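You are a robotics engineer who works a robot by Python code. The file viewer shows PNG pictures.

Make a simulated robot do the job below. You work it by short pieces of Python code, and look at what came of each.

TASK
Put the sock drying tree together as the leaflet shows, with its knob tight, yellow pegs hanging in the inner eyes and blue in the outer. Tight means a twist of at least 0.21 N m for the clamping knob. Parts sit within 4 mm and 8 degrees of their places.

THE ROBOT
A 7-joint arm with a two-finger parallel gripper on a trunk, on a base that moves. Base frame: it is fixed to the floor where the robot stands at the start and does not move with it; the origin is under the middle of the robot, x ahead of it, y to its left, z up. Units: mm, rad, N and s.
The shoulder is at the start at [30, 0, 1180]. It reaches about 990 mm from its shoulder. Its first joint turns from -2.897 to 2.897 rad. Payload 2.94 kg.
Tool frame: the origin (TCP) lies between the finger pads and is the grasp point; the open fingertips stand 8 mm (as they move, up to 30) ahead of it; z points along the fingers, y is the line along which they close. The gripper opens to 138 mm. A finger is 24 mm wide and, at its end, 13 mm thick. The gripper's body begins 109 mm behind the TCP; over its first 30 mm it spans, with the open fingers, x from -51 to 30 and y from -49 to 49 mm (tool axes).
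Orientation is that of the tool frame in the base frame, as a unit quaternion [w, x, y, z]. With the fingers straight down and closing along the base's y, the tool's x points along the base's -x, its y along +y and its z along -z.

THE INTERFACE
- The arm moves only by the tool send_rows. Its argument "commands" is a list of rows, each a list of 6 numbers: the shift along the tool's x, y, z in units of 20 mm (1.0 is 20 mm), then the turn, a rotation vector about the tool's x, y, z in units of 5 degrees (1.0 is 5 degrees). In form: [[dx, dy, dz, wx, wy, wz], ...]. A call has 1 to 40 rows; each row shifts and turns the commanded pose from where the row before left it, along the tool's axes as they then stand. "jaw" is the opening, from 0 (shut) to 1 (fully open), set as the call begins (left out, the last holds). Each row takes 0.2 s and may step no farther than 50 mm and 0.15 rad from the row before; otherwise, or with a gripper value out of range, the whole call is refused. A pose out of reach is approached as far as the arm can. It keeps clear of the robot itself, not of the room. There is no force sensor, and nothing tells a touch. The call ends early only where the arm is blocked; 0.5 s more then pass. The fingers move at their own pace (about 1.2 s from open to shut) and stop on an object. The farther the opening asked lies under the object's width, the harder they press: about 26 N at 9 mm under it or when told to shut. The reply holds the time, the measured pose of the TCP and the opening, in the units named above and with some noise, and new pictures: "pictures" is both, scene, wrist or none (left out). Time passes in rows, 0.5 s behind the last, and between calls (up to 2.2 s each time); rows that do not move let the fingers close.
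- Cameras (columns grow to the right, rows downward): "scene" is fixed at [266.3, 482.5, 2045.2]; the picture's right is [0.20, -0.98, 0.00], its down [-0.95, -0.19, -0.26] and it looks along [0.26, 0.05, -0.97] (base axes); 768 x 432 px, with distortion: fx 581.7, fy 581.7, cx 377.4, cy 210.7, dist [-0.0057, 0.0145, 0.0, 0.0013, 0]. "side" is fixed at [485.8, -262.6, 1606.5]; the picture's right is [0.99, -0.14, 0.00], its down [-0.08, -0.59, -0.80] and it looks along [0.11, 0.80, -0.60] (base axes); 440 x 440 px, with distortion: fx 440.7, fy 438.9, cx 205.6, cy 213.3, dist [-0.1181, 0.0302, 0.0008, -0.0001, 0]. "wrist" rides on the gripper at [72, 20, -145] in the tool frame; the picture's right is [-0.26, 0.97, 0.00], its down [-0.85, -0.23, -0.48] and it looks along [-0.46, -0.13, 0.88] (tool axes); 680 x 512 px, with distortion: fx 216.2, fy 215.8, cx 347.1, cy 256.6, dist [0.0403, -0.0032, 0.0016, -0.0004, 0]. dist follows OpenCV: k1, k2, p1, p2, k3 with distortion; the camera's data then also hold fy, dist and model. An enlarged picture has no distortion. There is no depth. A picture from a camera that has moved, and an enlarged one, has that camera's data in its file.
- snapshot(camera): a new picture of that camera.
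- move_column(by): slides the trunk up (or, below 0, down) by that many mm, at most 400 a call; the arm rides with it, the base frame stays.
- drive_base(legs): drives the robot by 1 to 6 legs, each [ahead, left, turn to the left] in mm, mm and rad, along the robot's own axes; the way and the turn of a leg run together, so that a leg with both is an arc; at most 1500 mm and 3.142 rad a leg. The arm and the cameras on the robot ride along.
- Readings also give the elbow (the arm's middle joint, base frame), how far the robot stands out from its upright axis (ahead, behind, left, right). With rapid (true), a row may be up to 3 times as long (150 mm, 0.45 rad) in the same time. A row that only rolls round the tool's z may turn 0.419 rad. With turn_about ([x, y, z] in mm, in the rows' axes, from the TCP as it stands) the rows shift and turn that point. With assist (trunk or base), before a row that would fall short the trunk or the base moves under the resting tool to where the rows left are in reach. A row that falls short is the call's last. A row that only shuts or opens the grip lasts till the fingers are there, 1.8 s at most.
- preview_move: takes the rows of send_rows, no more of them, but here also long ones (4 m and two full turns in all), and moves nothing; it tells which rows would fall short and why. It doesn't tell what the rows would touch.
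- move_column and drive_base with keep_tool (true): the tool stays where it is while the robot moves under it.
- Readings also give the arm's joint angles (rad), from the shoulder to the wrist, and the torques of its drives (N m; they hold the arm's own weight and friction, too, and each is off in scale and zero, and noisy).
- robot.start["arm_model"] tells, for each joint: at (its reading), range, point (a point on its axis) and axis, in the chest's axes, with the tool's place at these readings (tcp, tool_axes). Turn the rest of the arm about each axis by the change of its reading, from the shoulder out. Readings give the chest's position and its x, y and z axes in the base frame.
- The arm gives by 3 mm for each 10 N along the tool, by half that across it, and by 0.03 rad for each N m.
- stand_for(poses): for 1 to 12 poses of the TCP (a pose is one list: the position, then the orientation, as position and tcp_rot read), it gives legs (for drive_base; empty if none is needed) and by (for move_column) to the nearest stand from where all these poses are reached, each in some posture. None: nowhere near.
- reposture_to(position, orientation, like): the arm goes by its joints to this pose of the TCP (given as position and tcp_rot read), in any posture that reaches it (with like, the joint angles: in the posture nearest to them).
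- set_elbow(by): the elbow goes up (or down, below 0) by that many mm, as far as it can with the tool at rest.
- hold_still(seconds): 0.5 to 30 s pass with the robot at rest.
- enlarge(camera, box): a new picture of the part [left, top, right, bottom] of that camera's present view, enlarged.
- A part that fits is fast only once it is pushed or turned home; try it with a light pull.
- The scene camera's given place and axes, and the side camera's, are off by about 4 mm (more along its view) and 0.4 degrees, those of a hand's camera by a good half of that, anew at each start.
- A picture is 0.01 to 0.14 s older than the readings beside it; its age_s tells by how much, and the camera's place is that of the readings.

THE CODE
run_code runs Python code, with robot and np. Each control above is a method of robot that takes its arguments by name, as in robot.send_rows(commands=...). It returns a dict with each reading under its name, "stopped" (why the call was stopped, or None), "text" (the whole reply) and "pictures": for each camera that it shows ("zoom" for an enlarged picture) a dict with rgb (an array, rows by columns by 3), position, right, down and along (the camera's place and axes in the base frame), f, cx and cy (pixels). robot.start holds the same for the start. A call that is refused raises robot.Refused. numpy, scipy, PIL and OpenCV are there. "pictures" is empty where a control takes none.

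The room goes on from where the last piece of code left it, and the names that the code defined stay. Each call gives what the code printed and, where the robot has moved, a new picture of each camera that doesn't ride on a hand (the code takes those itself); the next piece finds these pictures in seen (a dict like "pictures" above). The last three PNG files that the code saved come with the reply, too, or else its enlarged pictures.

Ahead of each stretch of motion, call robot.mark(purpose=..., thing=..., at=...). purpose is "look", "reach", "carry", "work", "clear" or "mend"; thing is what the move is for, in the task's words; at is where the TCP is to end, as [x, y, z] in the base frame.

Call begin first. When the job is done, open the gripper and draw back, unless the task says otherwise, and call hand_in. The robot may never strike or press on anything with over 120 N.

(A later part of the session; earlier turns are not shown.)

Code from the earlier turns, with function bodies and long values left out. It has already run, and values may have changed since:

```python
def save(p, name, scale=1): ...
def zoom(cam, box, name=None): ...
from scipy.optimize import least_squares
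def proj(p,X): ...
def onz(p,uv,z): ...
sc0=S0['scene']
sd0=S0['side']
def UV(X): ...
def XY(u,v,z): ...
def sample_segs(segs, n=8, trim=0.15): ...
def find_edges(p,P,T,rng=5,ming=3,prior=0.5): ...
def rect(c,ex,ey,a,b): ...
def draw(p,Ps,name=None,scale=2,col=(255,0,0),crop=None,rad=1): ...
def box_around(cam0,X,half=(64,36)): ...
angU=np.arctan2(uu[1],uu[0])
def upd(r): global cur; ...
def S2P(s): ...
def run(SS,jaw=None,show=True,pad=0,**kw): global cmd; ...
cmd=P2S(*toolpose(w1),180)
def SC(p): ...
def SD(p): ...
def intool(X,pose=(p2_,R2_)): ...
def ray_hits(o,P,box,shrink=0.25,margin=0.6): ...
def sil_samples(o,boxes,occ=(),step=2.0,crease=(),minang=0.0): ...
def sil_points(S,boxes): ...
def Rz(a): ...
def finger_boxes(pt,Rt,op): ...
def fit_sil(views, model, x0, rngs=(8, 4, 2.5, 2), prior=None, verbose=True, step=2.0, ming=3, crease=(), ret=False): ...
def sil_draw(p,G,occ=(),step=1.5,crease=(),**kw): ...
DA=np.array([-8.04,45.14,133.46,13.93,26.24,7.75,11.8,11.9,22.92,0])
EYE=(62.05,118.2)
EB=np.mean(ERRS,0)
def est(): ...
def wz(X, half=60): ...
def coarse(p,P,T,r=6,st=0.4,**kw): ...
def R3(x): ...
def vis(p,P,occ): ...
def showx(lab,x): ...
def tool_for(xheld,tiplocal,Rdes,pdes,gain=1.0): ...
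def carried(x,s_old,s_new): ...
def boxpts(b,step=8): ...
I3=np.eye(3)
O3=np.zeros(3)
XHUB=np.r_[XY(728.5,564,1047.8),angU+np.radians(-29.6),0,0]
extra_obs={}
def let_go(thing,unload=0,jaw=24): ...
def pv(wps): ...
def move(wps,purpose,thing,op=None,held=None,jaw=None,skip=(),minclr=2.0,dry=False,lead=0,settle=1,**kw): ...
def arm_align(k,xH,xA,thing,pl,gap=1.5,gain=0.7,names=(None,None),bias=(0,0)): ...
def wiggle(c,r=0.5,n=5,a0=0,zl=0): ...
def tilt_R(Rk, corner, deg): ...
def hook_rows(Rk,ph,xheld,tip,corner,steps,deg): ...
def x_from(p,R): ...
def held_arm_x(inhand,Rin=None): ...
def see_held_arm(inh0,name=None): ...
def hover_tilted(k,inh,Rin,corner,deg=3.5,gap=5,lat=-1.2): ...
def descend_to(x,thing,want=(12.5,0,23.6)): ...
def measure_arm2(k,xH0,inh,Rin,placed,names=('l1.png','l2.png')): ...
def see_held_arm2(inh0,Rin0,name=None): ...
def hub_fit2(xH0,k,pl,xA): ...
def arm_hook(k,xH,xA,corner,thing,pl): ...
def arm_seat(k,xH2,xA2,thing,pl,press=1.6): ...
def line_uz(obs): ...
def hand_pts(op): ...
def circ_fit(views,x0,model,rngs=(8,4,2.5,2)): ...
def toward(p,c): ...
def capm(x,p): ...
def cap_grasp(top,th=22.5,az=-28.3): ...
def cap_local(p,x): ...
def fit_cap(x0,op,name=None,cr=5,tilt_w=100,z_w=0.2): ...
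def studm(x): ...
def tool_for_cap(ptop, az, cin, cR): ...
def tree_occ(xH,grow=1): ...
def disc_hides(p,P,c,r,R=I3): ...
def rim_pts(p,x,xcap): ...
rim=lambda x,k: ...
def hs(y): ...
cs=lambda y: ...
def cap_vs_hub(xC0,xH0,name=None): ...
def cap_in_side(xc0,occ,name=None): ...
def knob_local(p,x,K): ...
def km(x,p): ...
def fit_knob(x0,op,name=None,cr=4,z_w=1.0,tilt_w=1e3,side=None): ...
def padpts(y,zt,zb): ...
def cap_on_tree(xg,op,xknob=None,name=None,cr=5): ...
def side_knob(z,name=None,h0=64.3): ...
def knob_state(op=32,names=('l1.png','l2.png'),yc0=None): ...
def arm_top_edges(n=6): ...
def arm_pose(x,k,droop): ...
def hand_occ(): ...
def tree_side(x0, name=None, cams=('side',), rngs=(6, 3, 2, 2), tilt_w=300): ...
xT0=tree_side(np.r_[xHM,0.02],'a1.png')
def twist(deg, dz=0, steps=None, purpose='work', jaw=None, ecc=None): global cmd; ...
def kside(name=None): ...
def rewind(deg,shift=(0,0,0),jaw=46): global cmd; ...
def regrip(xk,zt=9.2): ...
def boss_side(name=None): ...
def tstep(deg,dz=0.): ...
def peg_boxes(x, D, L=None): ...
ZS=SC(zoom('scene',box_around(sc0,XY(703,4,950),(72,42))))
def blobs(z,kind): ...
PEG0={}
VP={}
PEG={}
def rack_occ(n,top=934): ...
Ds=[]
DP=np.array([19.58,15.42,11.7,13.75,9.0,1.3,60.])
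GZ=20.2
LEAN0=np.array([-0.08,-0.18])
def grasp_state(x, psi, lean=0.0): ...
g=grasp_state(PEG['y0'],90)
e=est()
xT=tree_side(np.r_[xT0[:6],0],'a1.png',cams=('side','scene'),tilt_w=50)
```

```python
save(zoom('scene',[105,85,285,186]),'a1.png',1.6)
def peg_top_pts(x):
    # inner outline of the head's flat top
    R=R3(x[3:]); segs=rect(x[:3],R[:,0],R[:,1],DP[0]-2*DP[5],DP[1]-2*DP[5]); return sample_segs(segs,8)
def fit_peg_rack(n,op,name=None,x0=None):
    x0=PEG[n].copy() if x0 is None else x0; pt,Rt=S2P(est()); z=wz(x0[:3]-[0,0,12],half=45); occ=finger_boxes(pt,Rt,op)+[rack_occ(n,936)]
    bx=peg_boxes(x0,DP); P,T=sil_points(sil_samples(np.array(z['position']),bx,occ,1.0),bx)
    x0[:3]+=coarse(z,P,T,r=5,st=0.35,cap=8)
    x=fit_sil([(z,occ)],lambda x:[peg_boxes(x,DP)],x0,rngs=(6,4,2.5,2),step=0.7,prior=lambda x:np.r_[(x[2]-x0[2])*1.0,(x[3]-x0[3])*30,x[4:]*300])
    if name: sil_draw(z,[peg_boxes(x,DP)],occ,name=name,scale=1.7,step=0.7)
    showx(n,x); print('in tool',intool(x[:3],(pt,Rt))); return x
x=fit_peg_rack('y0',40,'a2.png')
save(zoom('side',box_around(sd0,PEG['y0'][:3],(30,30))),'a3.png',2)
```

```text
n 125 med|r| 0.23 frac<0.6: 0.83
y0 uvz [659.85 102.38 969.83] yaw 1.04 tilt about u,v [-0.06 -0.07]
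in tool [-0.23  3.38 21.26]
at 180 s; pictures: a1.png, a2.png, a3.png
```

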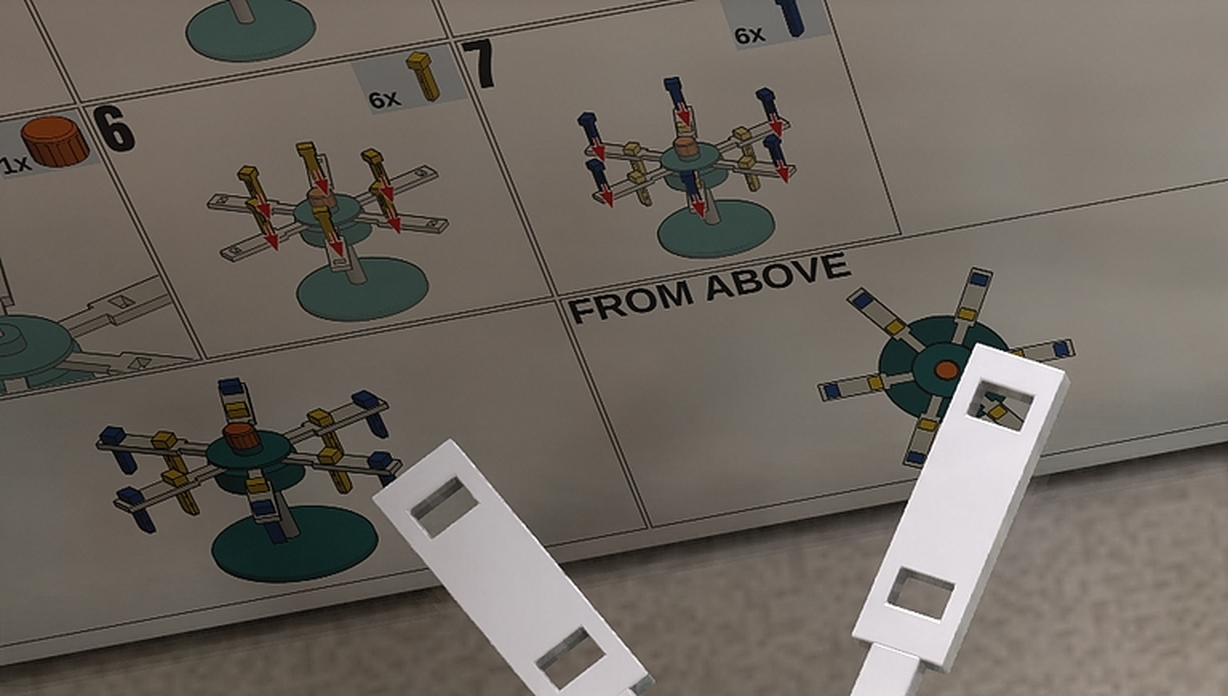

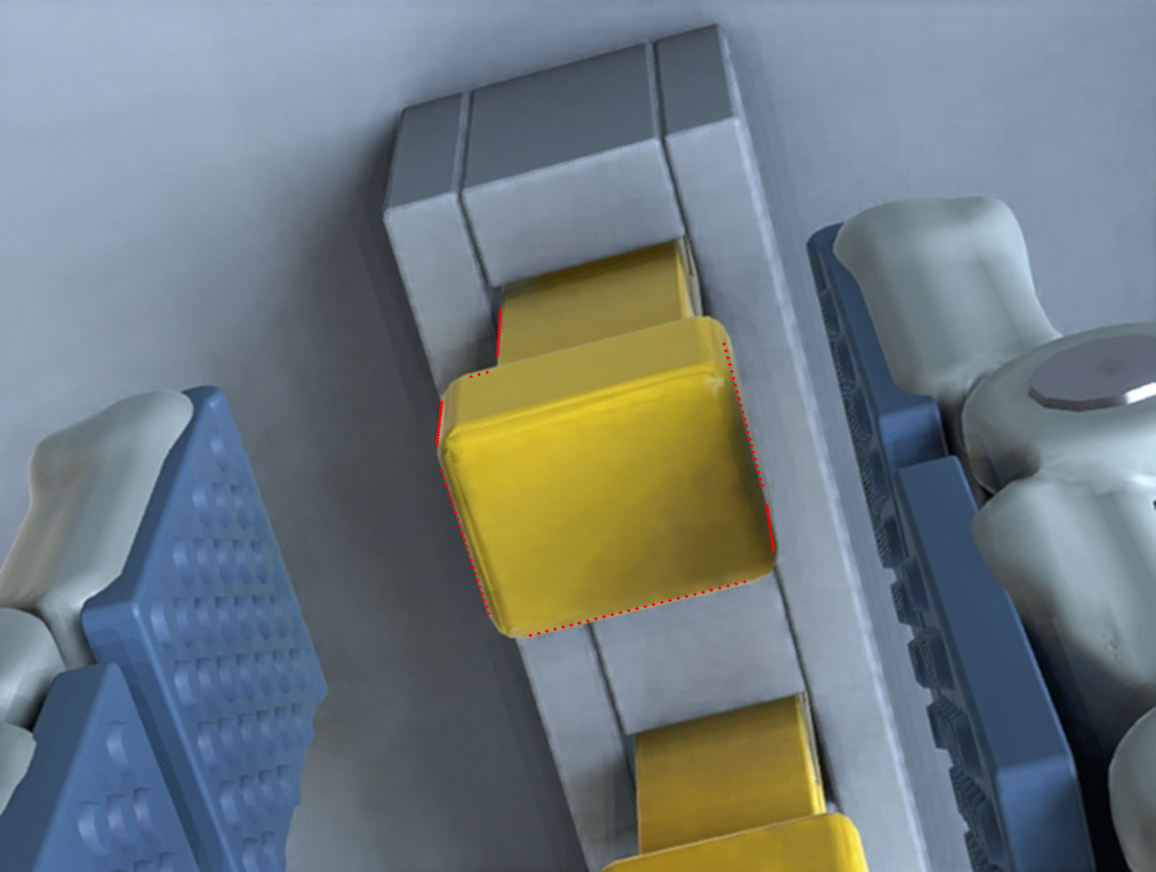

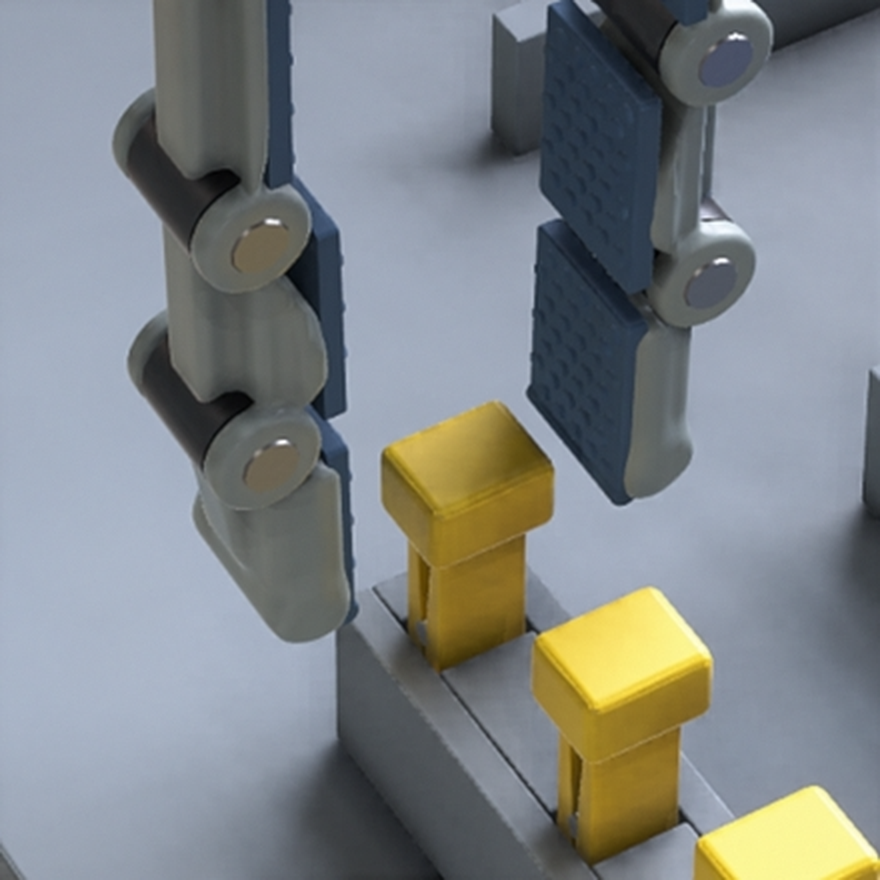

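```python
def settle_grip(x,thing,psi,lean=0.,tol=0.7):
    g=grasp_state(x,psi,lean); d=g-est(); d[3]=np.clip(d[3],-1,1)*0.5; d[4:]=0
    robot.mark(purpose='reach',thing=thing,at=[float(v) for v in S2P(g)[0]])
    if np.abs(d[:3]).max()>tol: run([cmd+d],show=False)
    run([cmd.copy()],jaw=10); return d
def fit_peg_hand(xp,name=None,occ2=(),L=None,tilt_w=30,z_w=1.,cr=2,ret=False):
    pt,Rt=S2P(est()); z=wz(xp[:3]-R3(xp[3:])[:,2]*25,half=45); occ=finger_boxes(pt,Rt,cur['op'])+list(occ2); x0=xp.copy()
    bx=peg_boxes(x0,DP)
    if cr:
        P,T=sil_points(sil_samples(np.array(z['position']),bx,occ,1.0),bx); x0[:3]+=coarse(z,P,T,r=cr,st=0.3,cap=8)
    x=fit_sil([(z,occ)],lambda x:[peg_boxes(x,DP)],x0,rngs=(6,4,2.5,2),step=0.7,prior=lambda x:np.r_[(x[2]-x0[2])*z_w,(x[3]-x0[3])*30,(x[4:]-x0[4:])*tilt_w])
    if name: sil_draw(z,[peg_boxes(x,DP)],occ,name=name,scale=1.7,step=0.7)
    showx('held',x); print('in tool',intool(x[:3],(pt,Rt))); return (x,z) if ret else x
RACKOFF=[x[:3]-PEG['y0'][:3]]
print(settle_grip(x,'yellow peg',90))
xh=fit_peg_hand(x,'a1.png',[rack_occ('y0',936)],tilt_w=200)
```

```text
rows 1 t 181.7 at [656.47 103.12 990.63  90.3   -0.1   -0.03] err [-4.21  0.23 -1.57 -0.49 -0.11 -0.07] open 19.8 
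  q [ 0.1   0.66 -0.54  1.85  0.47  0.76  0.67] tau [  0.15 -16.32  -3.21  -5.17  -0.02   0.05   0.06] chest z 1227.5
[ 3.39 -0.19 -1.07  0.3   0.    0.  ]
n 47 med|r| 0.06 frac<0.6: 0.91
held uvz [660.06 104.06 972.36] yaw 1.48 tilt about u,v [-0.4 -0.9]
in tool [ 1.65  0.22 17.66]
at 182 s; pictures: scene, side, a1.png
```

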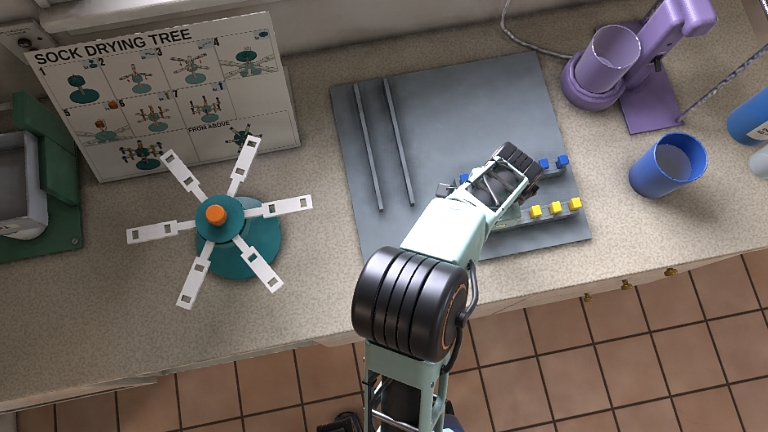

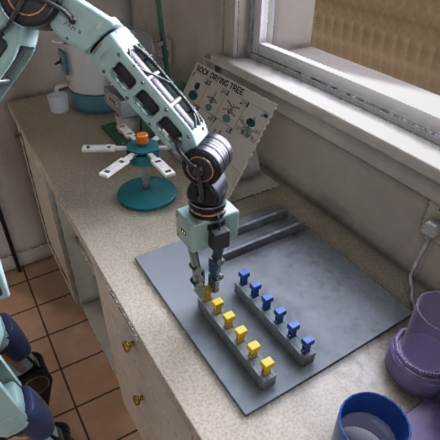

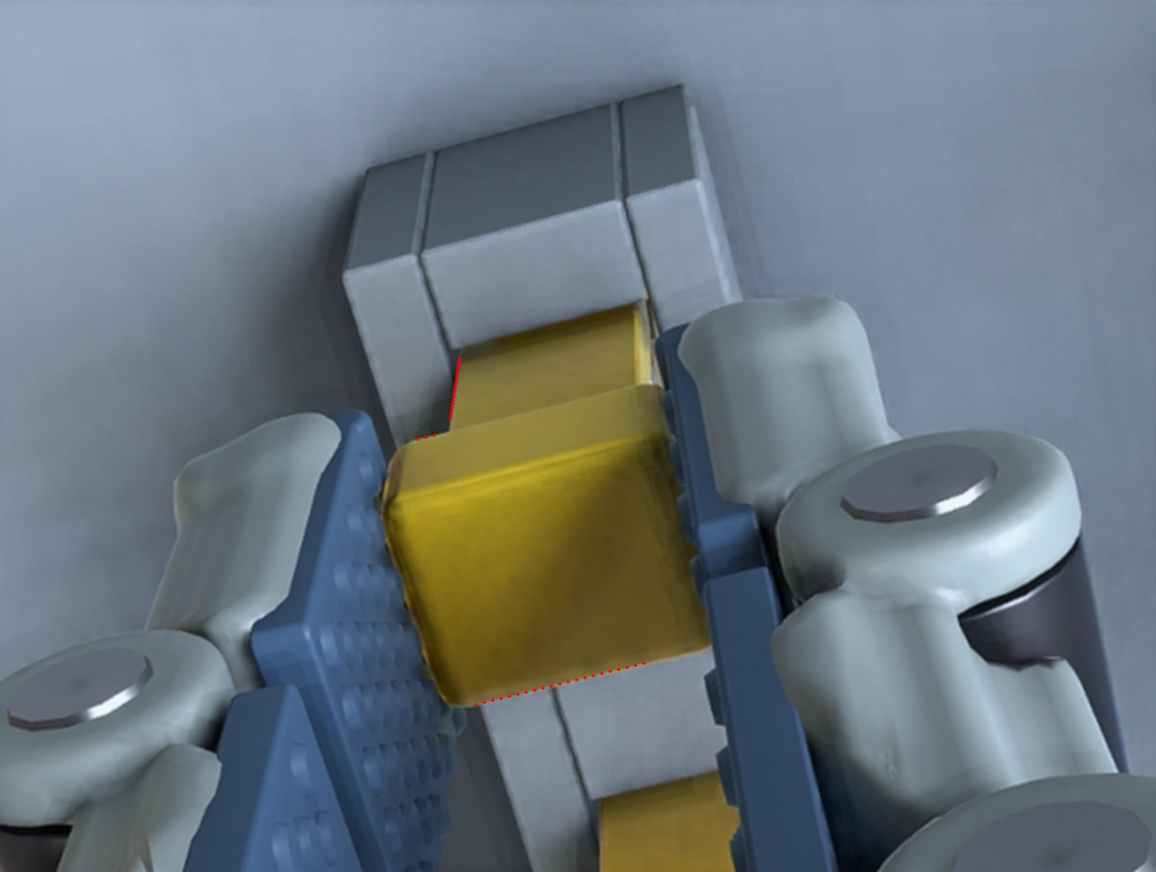

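```python
left_pegs=[n for n in PEG if n!='y0']
def fit_row(names,op,sh0,name=None,half=110,free=False,rngs=(5,3,2,2)):
    pt,Rt=S2P(est()); c=np.mean([PEG[n][:3] for n in names],0); z=wz(c+sh0-[0,0,10],half=half)
    occ=finger_boxes(pt,Rt,op)+[rack_occ('y0',937),rack_occ('b0',937)]+[(pt+Rt@[0,0,26],Rt,[8.5,10.5,7])]*(op<25)
    def md(y):
        R=Rz(y[3]); D=DP.copy()
        if free: D[:3]=y[4:7]
        return [peg_boxes(np.r_[pt+R@(PEG[n][:3]-pt)+y[:3],PEG[n][3]+y[3],0,0],D) for n in names]
    y=fit_sil([(z,occ)],md,np.r_[sh0,0,DP[:3]] if free else np.r_[sh0,0],rngs=rngs,step=0.9)
    if name: sil_draw(z,md(y),occ,name=name,scale=1.7,step=1)
    print('shift',UV(y[:3]),'yaw %.2f'%np.degrees(y[3]),y[4:]); return y
y=fit_row(['y1','y2','b0','b1'],20,RACKOFF[0],'a1.png',half=130)
y=fit_row(['y1','y2'],20,RACKOFF[0],'a2.png',half=70,free=True)
save(zoom('side',box_around(sd0,PEG['y0'][:3],(24,24))),'a3.png',2)
```

```text
n 317 med|r| 0.20 frac<0.6: 0.97
shift [3.99 0.71 1.5 ] yaw 0.41 []
n 118 med|r| 0.08 frac<0.6: 0.98
shift [4.05 0.62 1.48] yaw 0.34 [19.55 15.77 11.32]
at 182 s; pictures: a1.png, a2.png, a3.png
```

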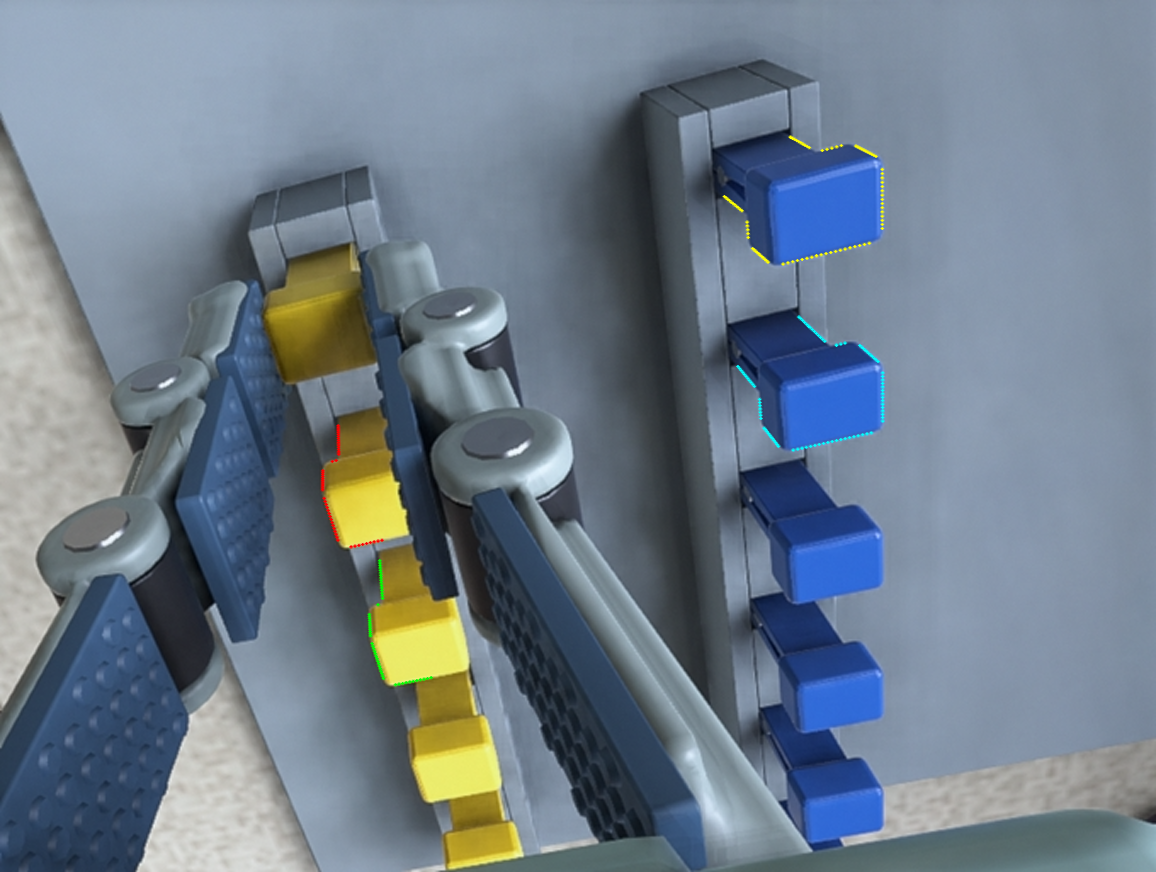

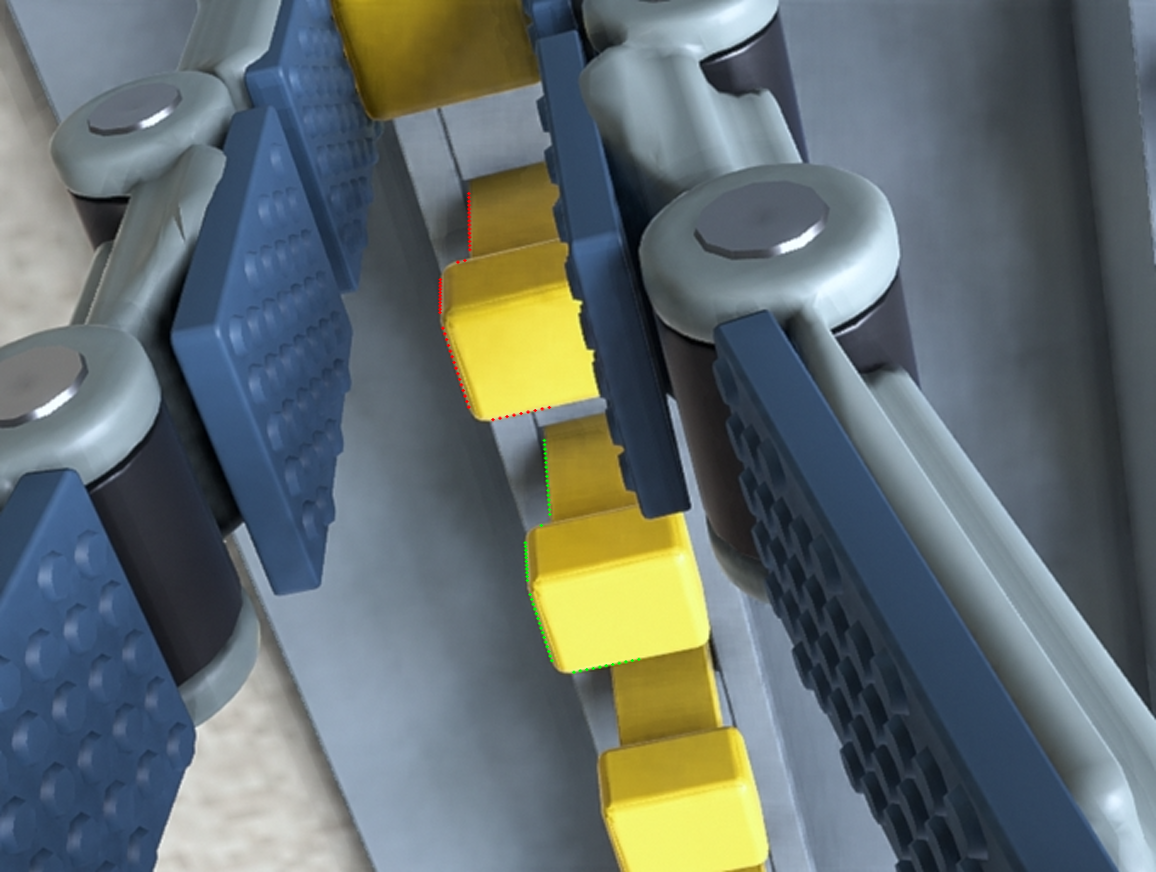

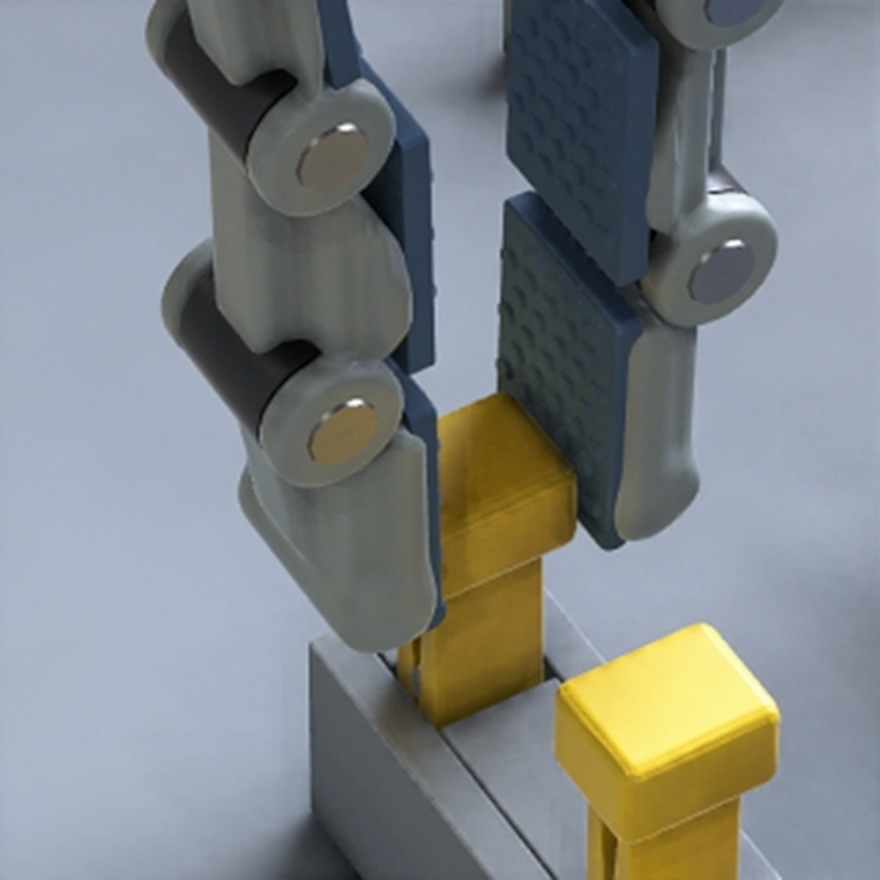

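```python
XHUB=np.r_[XY(727.5,563.2,1049.5),angU+np.radians(-29.35),0,0]; xTM=xT.copy()
def eye_pose(k,i,xH=None):
    xH=XHUB if xH is None else xH
    p,R=arm_pose(xH,k,0.); return p+R@[EYE[i],0,0],R
def peg_at(k,i,h,xnear,xH=None):
    # peg pose with its tip h above the eye
    p,R=eye_pose(k,i,xH); yaw=np.arctan2(R[1,0],R[0,0])+np.pi/2; yaw+=np.pi*np.round((xnear-yaw)/np.pi)
    return np.r_[p+[0,0,h+DP[6]],yaw,0,0]
def held_pts(xh):
    pt,Rt=S2P(est()); return (np.vstack([boxpts(b,4) for b in peg_boxes(xh,DP)])-pt)@Rt
def carry_peg(n,xh,k,i,psi,h=6.,dry=False,over=10,thing=None):
    thing=thing or ('yellow peg' if n[0]=='y' else 'blue peg')
    e=est(); dpsi=psi-e[3]; xd=peg_at(k,i,h,xh[3]+np.radians(dpsi))
    g=tool_for(xh,O3,R3(xd[3:]),xd[:3]); g[3]+=360*np.round((psi-g[3])/360)
    d=g[:2]-e[:2]; hub=UV(XHUB[:3])[:2]
    # first point of the way that comes within the tree's circle
    t=np.linspace(0,1,200); r=np.linalg.norm(e[:2]+t[:,None]*d-hub,axis=1); f=t[np.argmax(r<205)]
    near=np.min(r)<34 
    top=g[2]-h+(over+12 if any(True for q in extra_obs if q.startswith('hang')) else over+4)
    if near: top=max(top,g[2]-h+38+over)
    w1=e+[0,0,52,0,0,0]; w2=e+(g-e)*f; w2[2]=top; w3=g.copy(); w3[2]=top
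    wps=[w1,w2,w3,g]; bl=[(22,40),60,(35,top-g[2]-3)]
    skip=('peg_'+n,n[0]+'rack')
    out=move(wps,'carry',thing,op=20,held=held_pts(xh),skip=skip,blend=bl,vend=8,dry=dry)
    if dry: return out
    extra_obs.pop('peg_'+n,None); return carried(xh,e,est())
DP[6]=62
pt,Rt=S2P(est()); xh=np.r_[XY(660.3,103.2,970.4),angU+np.radians(0.9),0,0]
SS=carry_peg('y0',xh,5,0,90,dry=True); print(SS+EB)
```

```text
rows 14 clear [('placed5_1', (5.8, 13)), ('counter', (8.0, 0)), ('placed5_0', (11.9, 13)), ('peg_y1', (20.1, 0))]
[[ 659.89  102.46 1004.57   90.75   -0.08   -0.18]
 [ 660.53  105.95 1033.01   90.74   -0.08   -0.18]
 [ 666.55  138.39 1057.52   90.72   -0.08   -0.18]
 [ 673.57  176.22 1073.85   90.7    -0.08   -0.18]
 [ 680.58  214.05 1090.17   90.67   -0.08   -0.18]
 [ 687.6   251.88 1106.48   90.65   -0.08   -0.18]
 [ 694.62  289.72 1122.8    90.62   -0.08   -0.18]
 [ 701.7   327.9  1138.21   90.59   -0.08   -0.18]
 [ 709.08  367.67 1148.57   90.57   -0.08   -0.18]
 [ 715.66  403.16 1152.59   90.54   -0.08   -0.18]
 [ 720.96  431.74 1152.88   90.52   -0.08   -0.18]
 [ 724.94  453.17 1152.44   90.51   -0.08   -0.18]
 [ 727.56  467.29 1150.41   90.5    -0.08   -0.18]
 [ 728.01  469.76 1145.99   90.5    -0.08   -0.18]
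 [ 728.13  470.38 1144.88   90.5    -0.08   -0.18]]
at 182 s; pictures: scene, side
```

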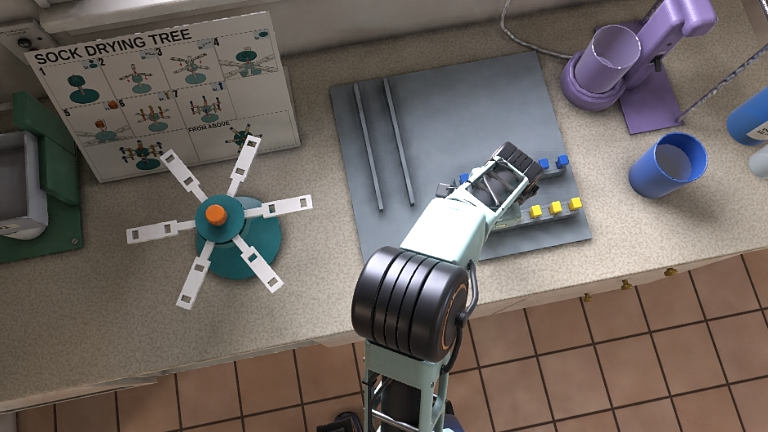

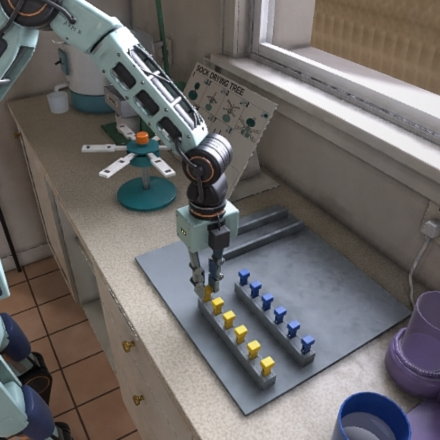

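```python
def carry_peg(n,xh,k,i,psi,h=6.,dry=False,over=10,thing=None,**kw):
    thing=thing or ('yellow peg' if n[0]=='y' else 'blue peg')
    e=est(); dpsi=psi-e[3]; xd=peg_at(k,i,h,xh[3]+np.radians(dpsi))
    g=tool_for(xh,O3,R3(xd[3:]),xd[:3]); g[3]+=360*np.round((psi-g[3])/360)
    d=g[:2]-e[:2]; hub=UV(XHUB[:3])[:2]
    t=np.linspace(0,1,200); r=np.linalg.norm(e[:2]+t[:,None]*d-hub,axis=1); f=t[np.argmax(r<205)]
    top=g[2]-h+(over+12 if any(q.startswith('hang') for q in extra_obs) else over+4)
    if np.min(r)<34: top=max(top,g[2]-h+38+over)
    elif np.min(r)<56: top=max(top,g[2]-h+16+over)
    w1=e+[0,0,80,0,0,0]; w2=e+(g-e)*f; w2[2]=top; w3=g.copy(); w3[2]=top
    wps=[w1,w2,w3,g]; bl=[(28,60),50,(30,top-g[2]-3)]
    out=move(wps,'carry',thing,op=20,held=held_pts(xh),skip=('peg_'+n,n[0]+'rack'),blend=bl,vend=8,dry=dry,**kw)
    if dry: return out
    extra_obs.pop('peg_'+n,None); return carried(xh,e,est())
xh=carry_peg('y0',xh,5,0,90)
pe,Re=eye_pose(5,0)
z=wz(pe+[0,0,15],half=45); sil_draw(z,[peg_boxes(xh,DP)],finger_boxes(*S2P(est()),20),name='a1.png',scale=1.7)
zs=SD(zoom('side',box_around(sd0,pe+[0,0,30],(26,26)))); save(zs,'a2.png',2.2)
```

```text
rows 14 clear [('placed5_1', (5.8, 13)), ('counter', (8.2, 0)), ('placed5_0', (11.9, 13)), ('peg_y1', (20.1, 0))]
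rows 15 t 185.0 at [ 728.02  470.99 1143.26   90.28   -0.12   -0.05] err [-0.9   0.18 -3.79 -0.26 -0.12 -0.09] open 19.8 
  q [-0.67  0.47 -0.54  1.62  0.26  1.13  1.62] tau [ -0.11 -15.84  -2.19  -6.88   0.    -0.07   0.03] chest z 1227.4
at 185 s; pictures: scene, side, a1.png, a2.png
```

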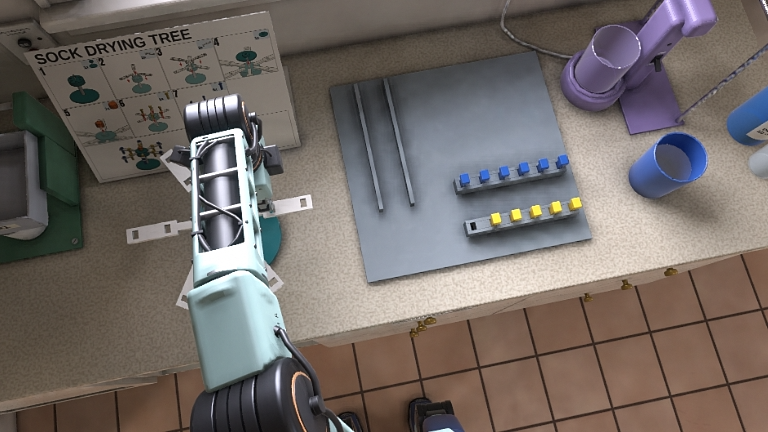

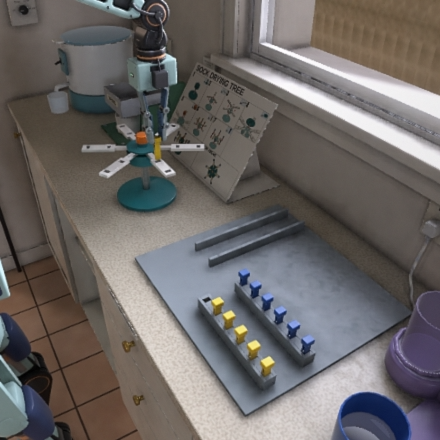

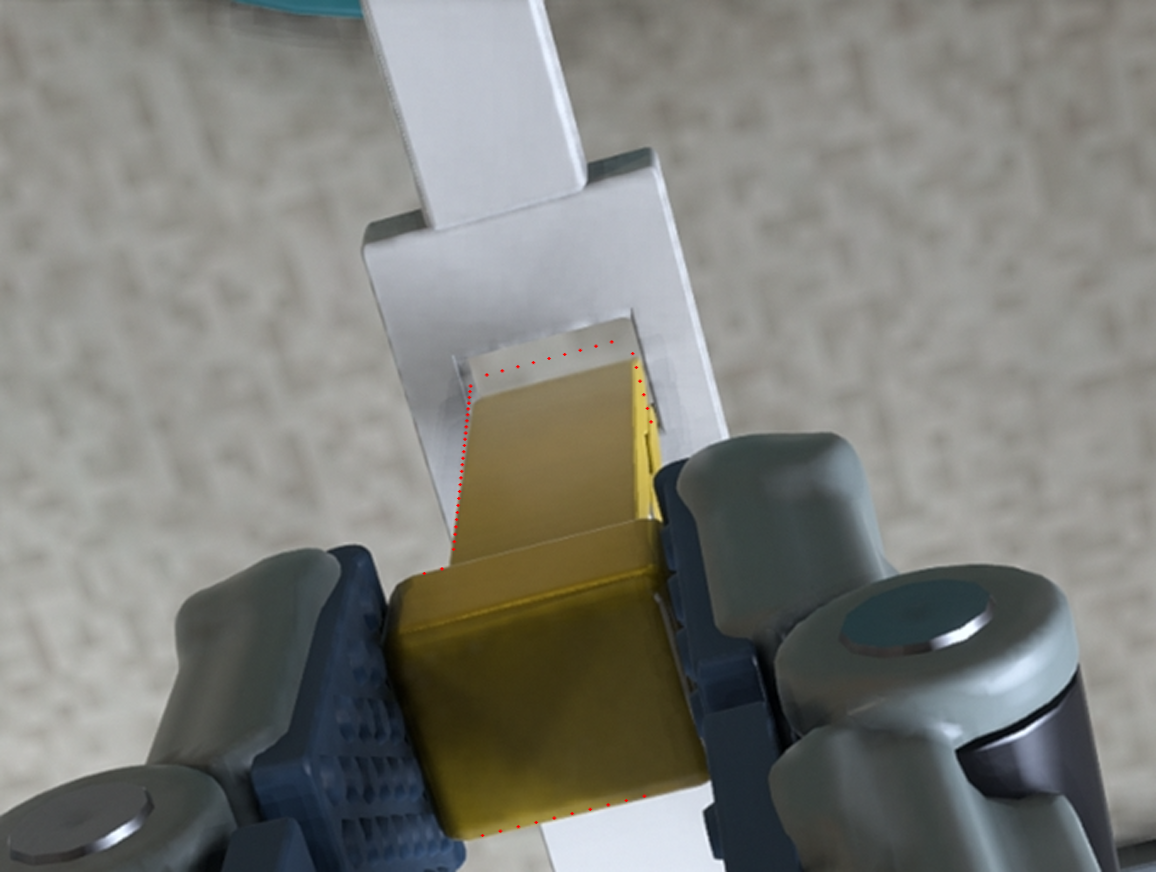

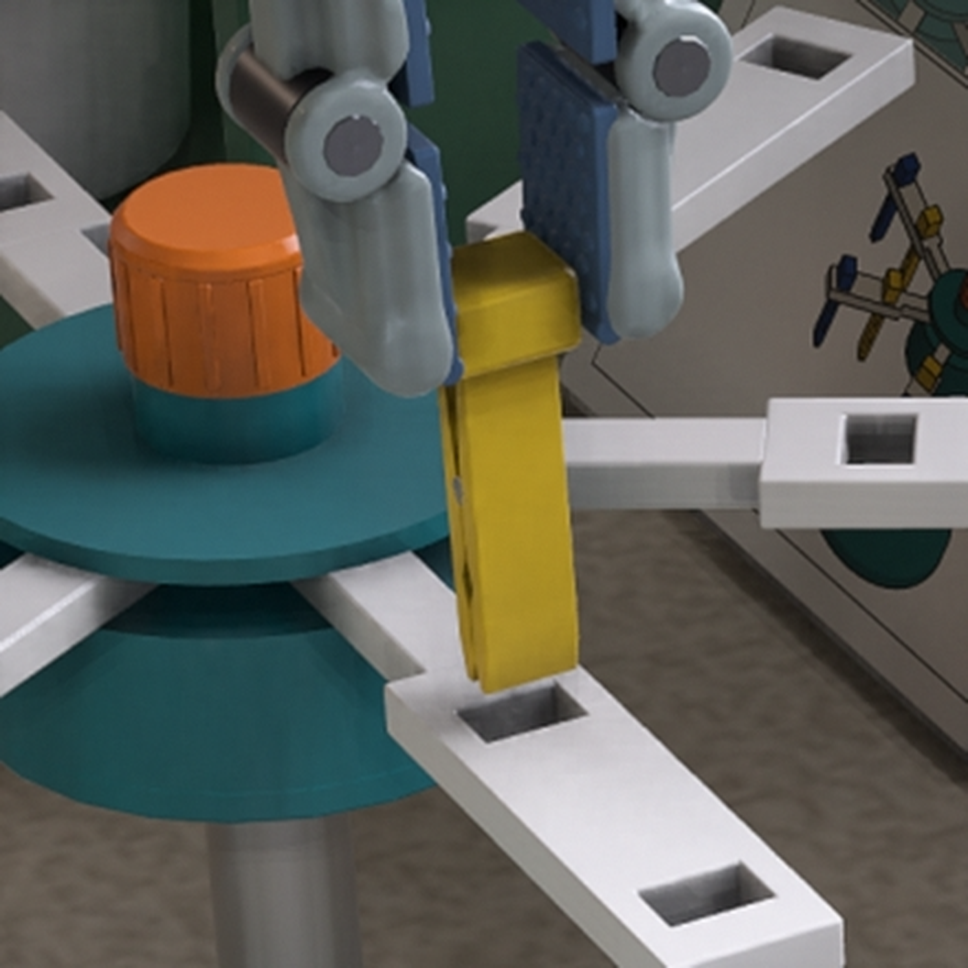

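```python
zt_=SD(zoom('side',box_around(sd0,pe+[0,0,18],(14,14)))); save(zt_,'a1.png',2.2)
pem,Rem=eye_pose(5,0,xTM); 
off=pem-pe; print(UV(off))
xm=xh.copy(); xm[:3]+=off
sil_draw(zs,[peg_boxes(xm,DP)],name='a2.png',scale=2.2,crease=(1,))
```

```text
[-0.3   1.44 -0.52]
at 185 s; pictures: a1.png, a2.png
```

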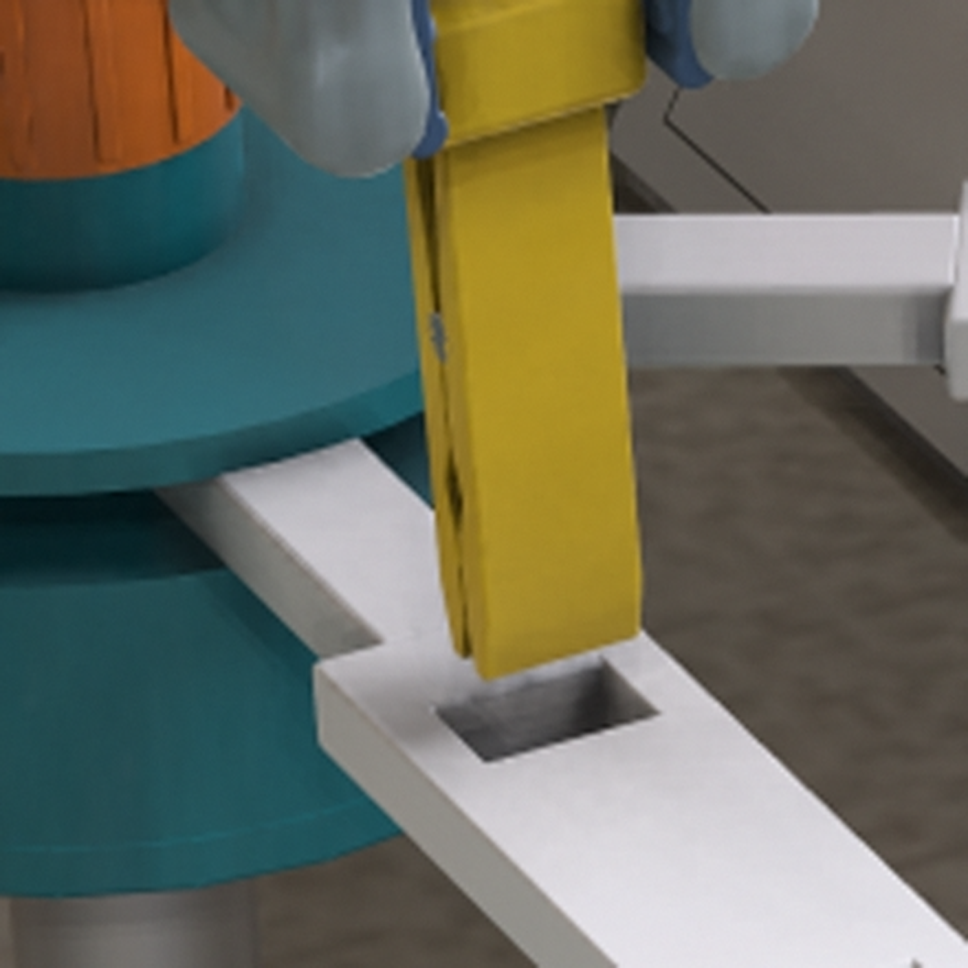

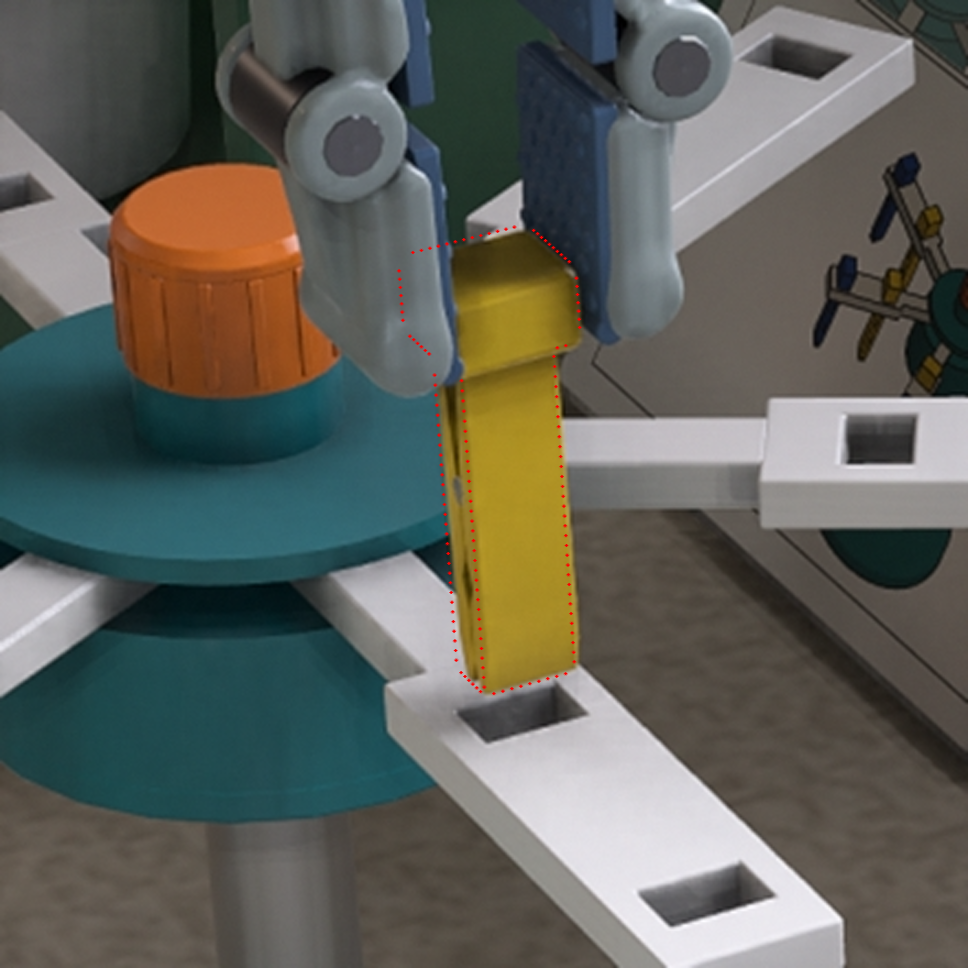

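```python
TP=np.array([61.7,8.5,5.8])   # length, taper length, tip thickness
def shank_edges(TP_=None,D=None):
    L,tl,wt=TP if TP_ is None else TP_; D=DP if D is None else D; a,b,hh=D[3]/2,D[4]/2,D[2]; E=[]
    sl_=(b-wt/2)/tl
    for sx in (1,-1):
        for sy in (1,-1):
            nt=np.array([0,sy,-sl_])
            E.append(((sx*a,sy*b,-hh-1),(sx*a,sy*b,-L+tl),(sx,0,0),(0,sy,0),22))
            E.append(((sx*a,sy*b,-L+tl),(sx*a,sy*wt/2,-L),(sx,0,0),nt,6))
    for sy in (1,-1): E.append(((-a,sy*wt/2,-L),(a,sy*wt/2,-L),(0,sy,-sl_),(0,0,-1),14))
    return E
def shank_sel(o_loc,crease=True):
    out=[]
    for j,(p,q,n1,n2,n) in enumerate(shank_edges()):
        m=(np.array(p)+q)/2; d=o_loc-m; d/=np.linalg.norm(d); c1,c2=d@n1,d@n2; f1,f2=c1>0,c2>0
        if (f1!=f2) or (crease and f1 and f2 and min(c1,c2)>0.05):
            for t in np.linspace(0.08,0.92,n): out.append((j,t))
    return np.array(out)
def shank_pts(sel,x,TP_=None,D=None):
    E=shank_edges(TP_,D); A=np.array([e[0] for e in E],float); B=np.array([e[1] for e in E],float); j=sel[:,0].astype(int); R=R3(x[3:])
    P=A[j]+(B-A)[j]*sel[:,1:2]; T=(B-A)[j]; T/=np.linalg.norm(T,axis=1,keepdims=True)
    return x[:3]+P@R.T,T@R.T
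def eye_edges(i):
    s0,s1,s2,wn,ww,th=DA[:6]; ex,ey=np.eye(3)[:2]; Ps=[];Ts=[]
    def add(segs,n,tr): p_,t_=sample_segs(segs,n,tr); Ps.append(p_); Ts.append(t_)
    r=rect(np.array([(s1+s2)/2,0,0]),ex,ey,s2-s1-0.3,ww-0.3)
    add([r[0],r[2]],30,0.03); add([r[3]],10,0.1)
    add([[(s1+0.15,s*(wn/2+1),0),(s1+0.15,s*(ww/2-1),0)] for s in (1,-1)],3,0.1)
    add([[(18,s*(wn/2-0.15),0),(s1-2,s*(wn/2-0.15),0)] for s in (1,-1)],8,0.05)
    for j,e in enumerate(EYE): add(rect(np.array([e,0,0]),ex,ey,10.45,15.6),12 if j==i else 6,0.14)
    return np.vstack(Ps)-[EYE[i],0,0],np.vstack(Ts)
HUNG={}
def fit_entry(xh,k,i,names=(None,None),free=False,side=True,cr=3.5,gin=None,E0=None,verbose=True):
    pt,Rt=S2P(est()); pe,Re=eye_pose(k,i); off0=eye_pose(k,i,xTM)[0]-pe; yaw0=np.arctan2(Re[1,0],Re[0,0]); pm=pe+off0
    if E0 is not None: pe=E0[:3].copy()
    Pe,Te=eye_edges(i); fb=finger_boxes(pt,Rt,cur['op'])
    hung=[b for x in HUNG.values() for b in peg_boxes(x,DP)]+[(XHUB[:3]+[0,0,22],I3,[15,15,24])]
    zw=wz((pe+xh[:3])/2-[0,0,12],half=58); V=[zw]
    if side: V.append(SD(zoom('side',box_around(sd0,pm+[0,0,24],(32,32)))))
    Rl=lambda y:Rz(yaw0+y[3])
    eye=lambda y,v:(y[:3]+v*y[10:13]+Pe@Rl(y).T,Te@Rl(y).T)
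    peg=lambda y,v:np.r_[y[4:7]+v*y[10:13],y[7:10]]
    y=np.r_[pe,0,xh,pm-pe,TP]
    def eye_ok(y,v):
        P=eye(y,v)[0]; occ=[(b[0]+v*y[10:13],)+tuple(b[1:]) for b in fb+peg_boxes(peg(y,0),DP)+hung]
        return vis(V[v],P,occ)&~disc_hides(V[v],P,XHUB[:3]+[0,0,12],46)
    if cr:
        ok=eye_ok(y,0); P,T=eye(y,0); y[:3]+=coarse(zw,P[ok],T[ok],r=cr,st=0.3,cap=10); y[10:13]=pm-y[:3]
    y0=y.copy(); gin=intool(xh[:3],(pt,Rt)) if gin is None else gin
    for rng in (6,4,2.5,2):
        obs=[]
        for v,z in enumerate(V):
            o=np.array(z['position']); x=peg(y,v); sh=lambda B:[(b[0]+v*y[10:13],)+tuple(b[1:]) for b in B]
            ok=eye_ok(y,v); f=lambda y,v=v,ok=ok:[a[ok] for a in eye(y,v)]; fs=[f]
            hb=peg_boxes(x,DP)[:1]; sel=shank_sel(R3(x[3:]).T@(o-x[:3]))
            P,_=shank_pts(sel,x); oc=sh(fb+hung)
            kk=vis(z,P,oc)&~ray_hits(o,P,hb[0],shrink=-0.4)&((P[:,2]>y[2]+v*y[12]+0.3))
            if kk.any(): fs.append(lambda y,v=v,sel=sel[kk]:shank_pts(sel,peg(y,v),y[13:16]))
            S=sil_samples(o,hb,oc,0.9)
            if len(S['b']): fs.append(lambda y,v=v,S=S:sil_points(S,peg_boxes(peg(y,v),DP)[:1]))
            for f in fs:
                P,T=f(y)
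                if len(P)==0: continue
                e,n,g,s=find_edges(z,P,T,rng*(1 if v==0 else 0.8),2.5); obs.append((z,f,e,n,g))
        def res(y):
            it=intool(y[4:7],(pt,Rt))
            return np.concatenate([((proj(z,f(y)[0])-e)*n).sum(1)[g] for z,f,e,n,g in obs]+[(it-gin)*[0.5,0.5,1.5],(y[7:10]-xh[3:])*[20,25,25],[(y[2]-y0[2])*0.3],(y[:3]+y[10:13]-pm)*[1,1,4.],(y[13:16]-TP)*(0.05 if free else 300)])
        s=least_squares(res,y,loss='cauchy' if rng<3 else 'soft_l1',f_scale=0.5,x_scale='jac'); y=s.x
    r=res(y); x=y[4:10]; R=R3(x[3:]); tip=x[:3]-R[:,2]*y[13]; Re=Rl(y); rel=Re.T@(tip-y[:3]); ax=Re.T@R[:,2]
    dy=(np.degrees(x[3]-yaw0-y[3]))%180-90
    C=np.linalg.inv(s.jac.T@s.jac)*0.4**2
    if verbose:
        print('med|r| %.2f'%np.median(np.abs(r)),[(int(o[4].sum()),round(float(np.median(np.abs(((proj(o[0],o[1](y)[0])-o[2])*o[3]).sum(1)))),2)) for o in obs])
        print('tip-eye (radial,tang,up)',rel,'axis',np.degrees(ax[:2]),'yaw %.2f'%dy,'| eye shift',UV(y[:3]-eye_pose(k,i)[0]),'%.2f'%np.degrees(y[3]),'in tool',intool(x[:3],(pt,Rt)),'was',gin,y[13:] if free else '')
    for v,z in enumerate(V):
        if names[v]: draw(z,[o[1](y)[0][o[4]] for o in obs if o[0] is z],names[v],scale=1.6 if v==0 else 2.2)
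    return dict(x=x,E=np.r_[y[:3],yaw0+y[3]],rel=rel,y=y,ax=ax,dy=dy,med=np.median(np.abs(r)))
DP[6]=61.7
F=fit_entry(xh,5,0,('a1.png','a2.png'),free=True)
```

```text
med|r| 0.18 [(58, 0.33), (51, 0.07), (38, 0.04), (137, 0.3), (91, 0.13), (29, 0.14)]
tip-eye (radial,tang,up) [0.03 0.34 6.64] axis [-0.49 -0.58] yaw 0.21 | eye shift [-0.09 -0.58  0.35] -0.28 in tool [ 0.7   0.07 19.62] was [ 0.8   0.45 19.63] [61.02  5.55  7.07]
at 185 s; pictures: a1.png, a2.png
```

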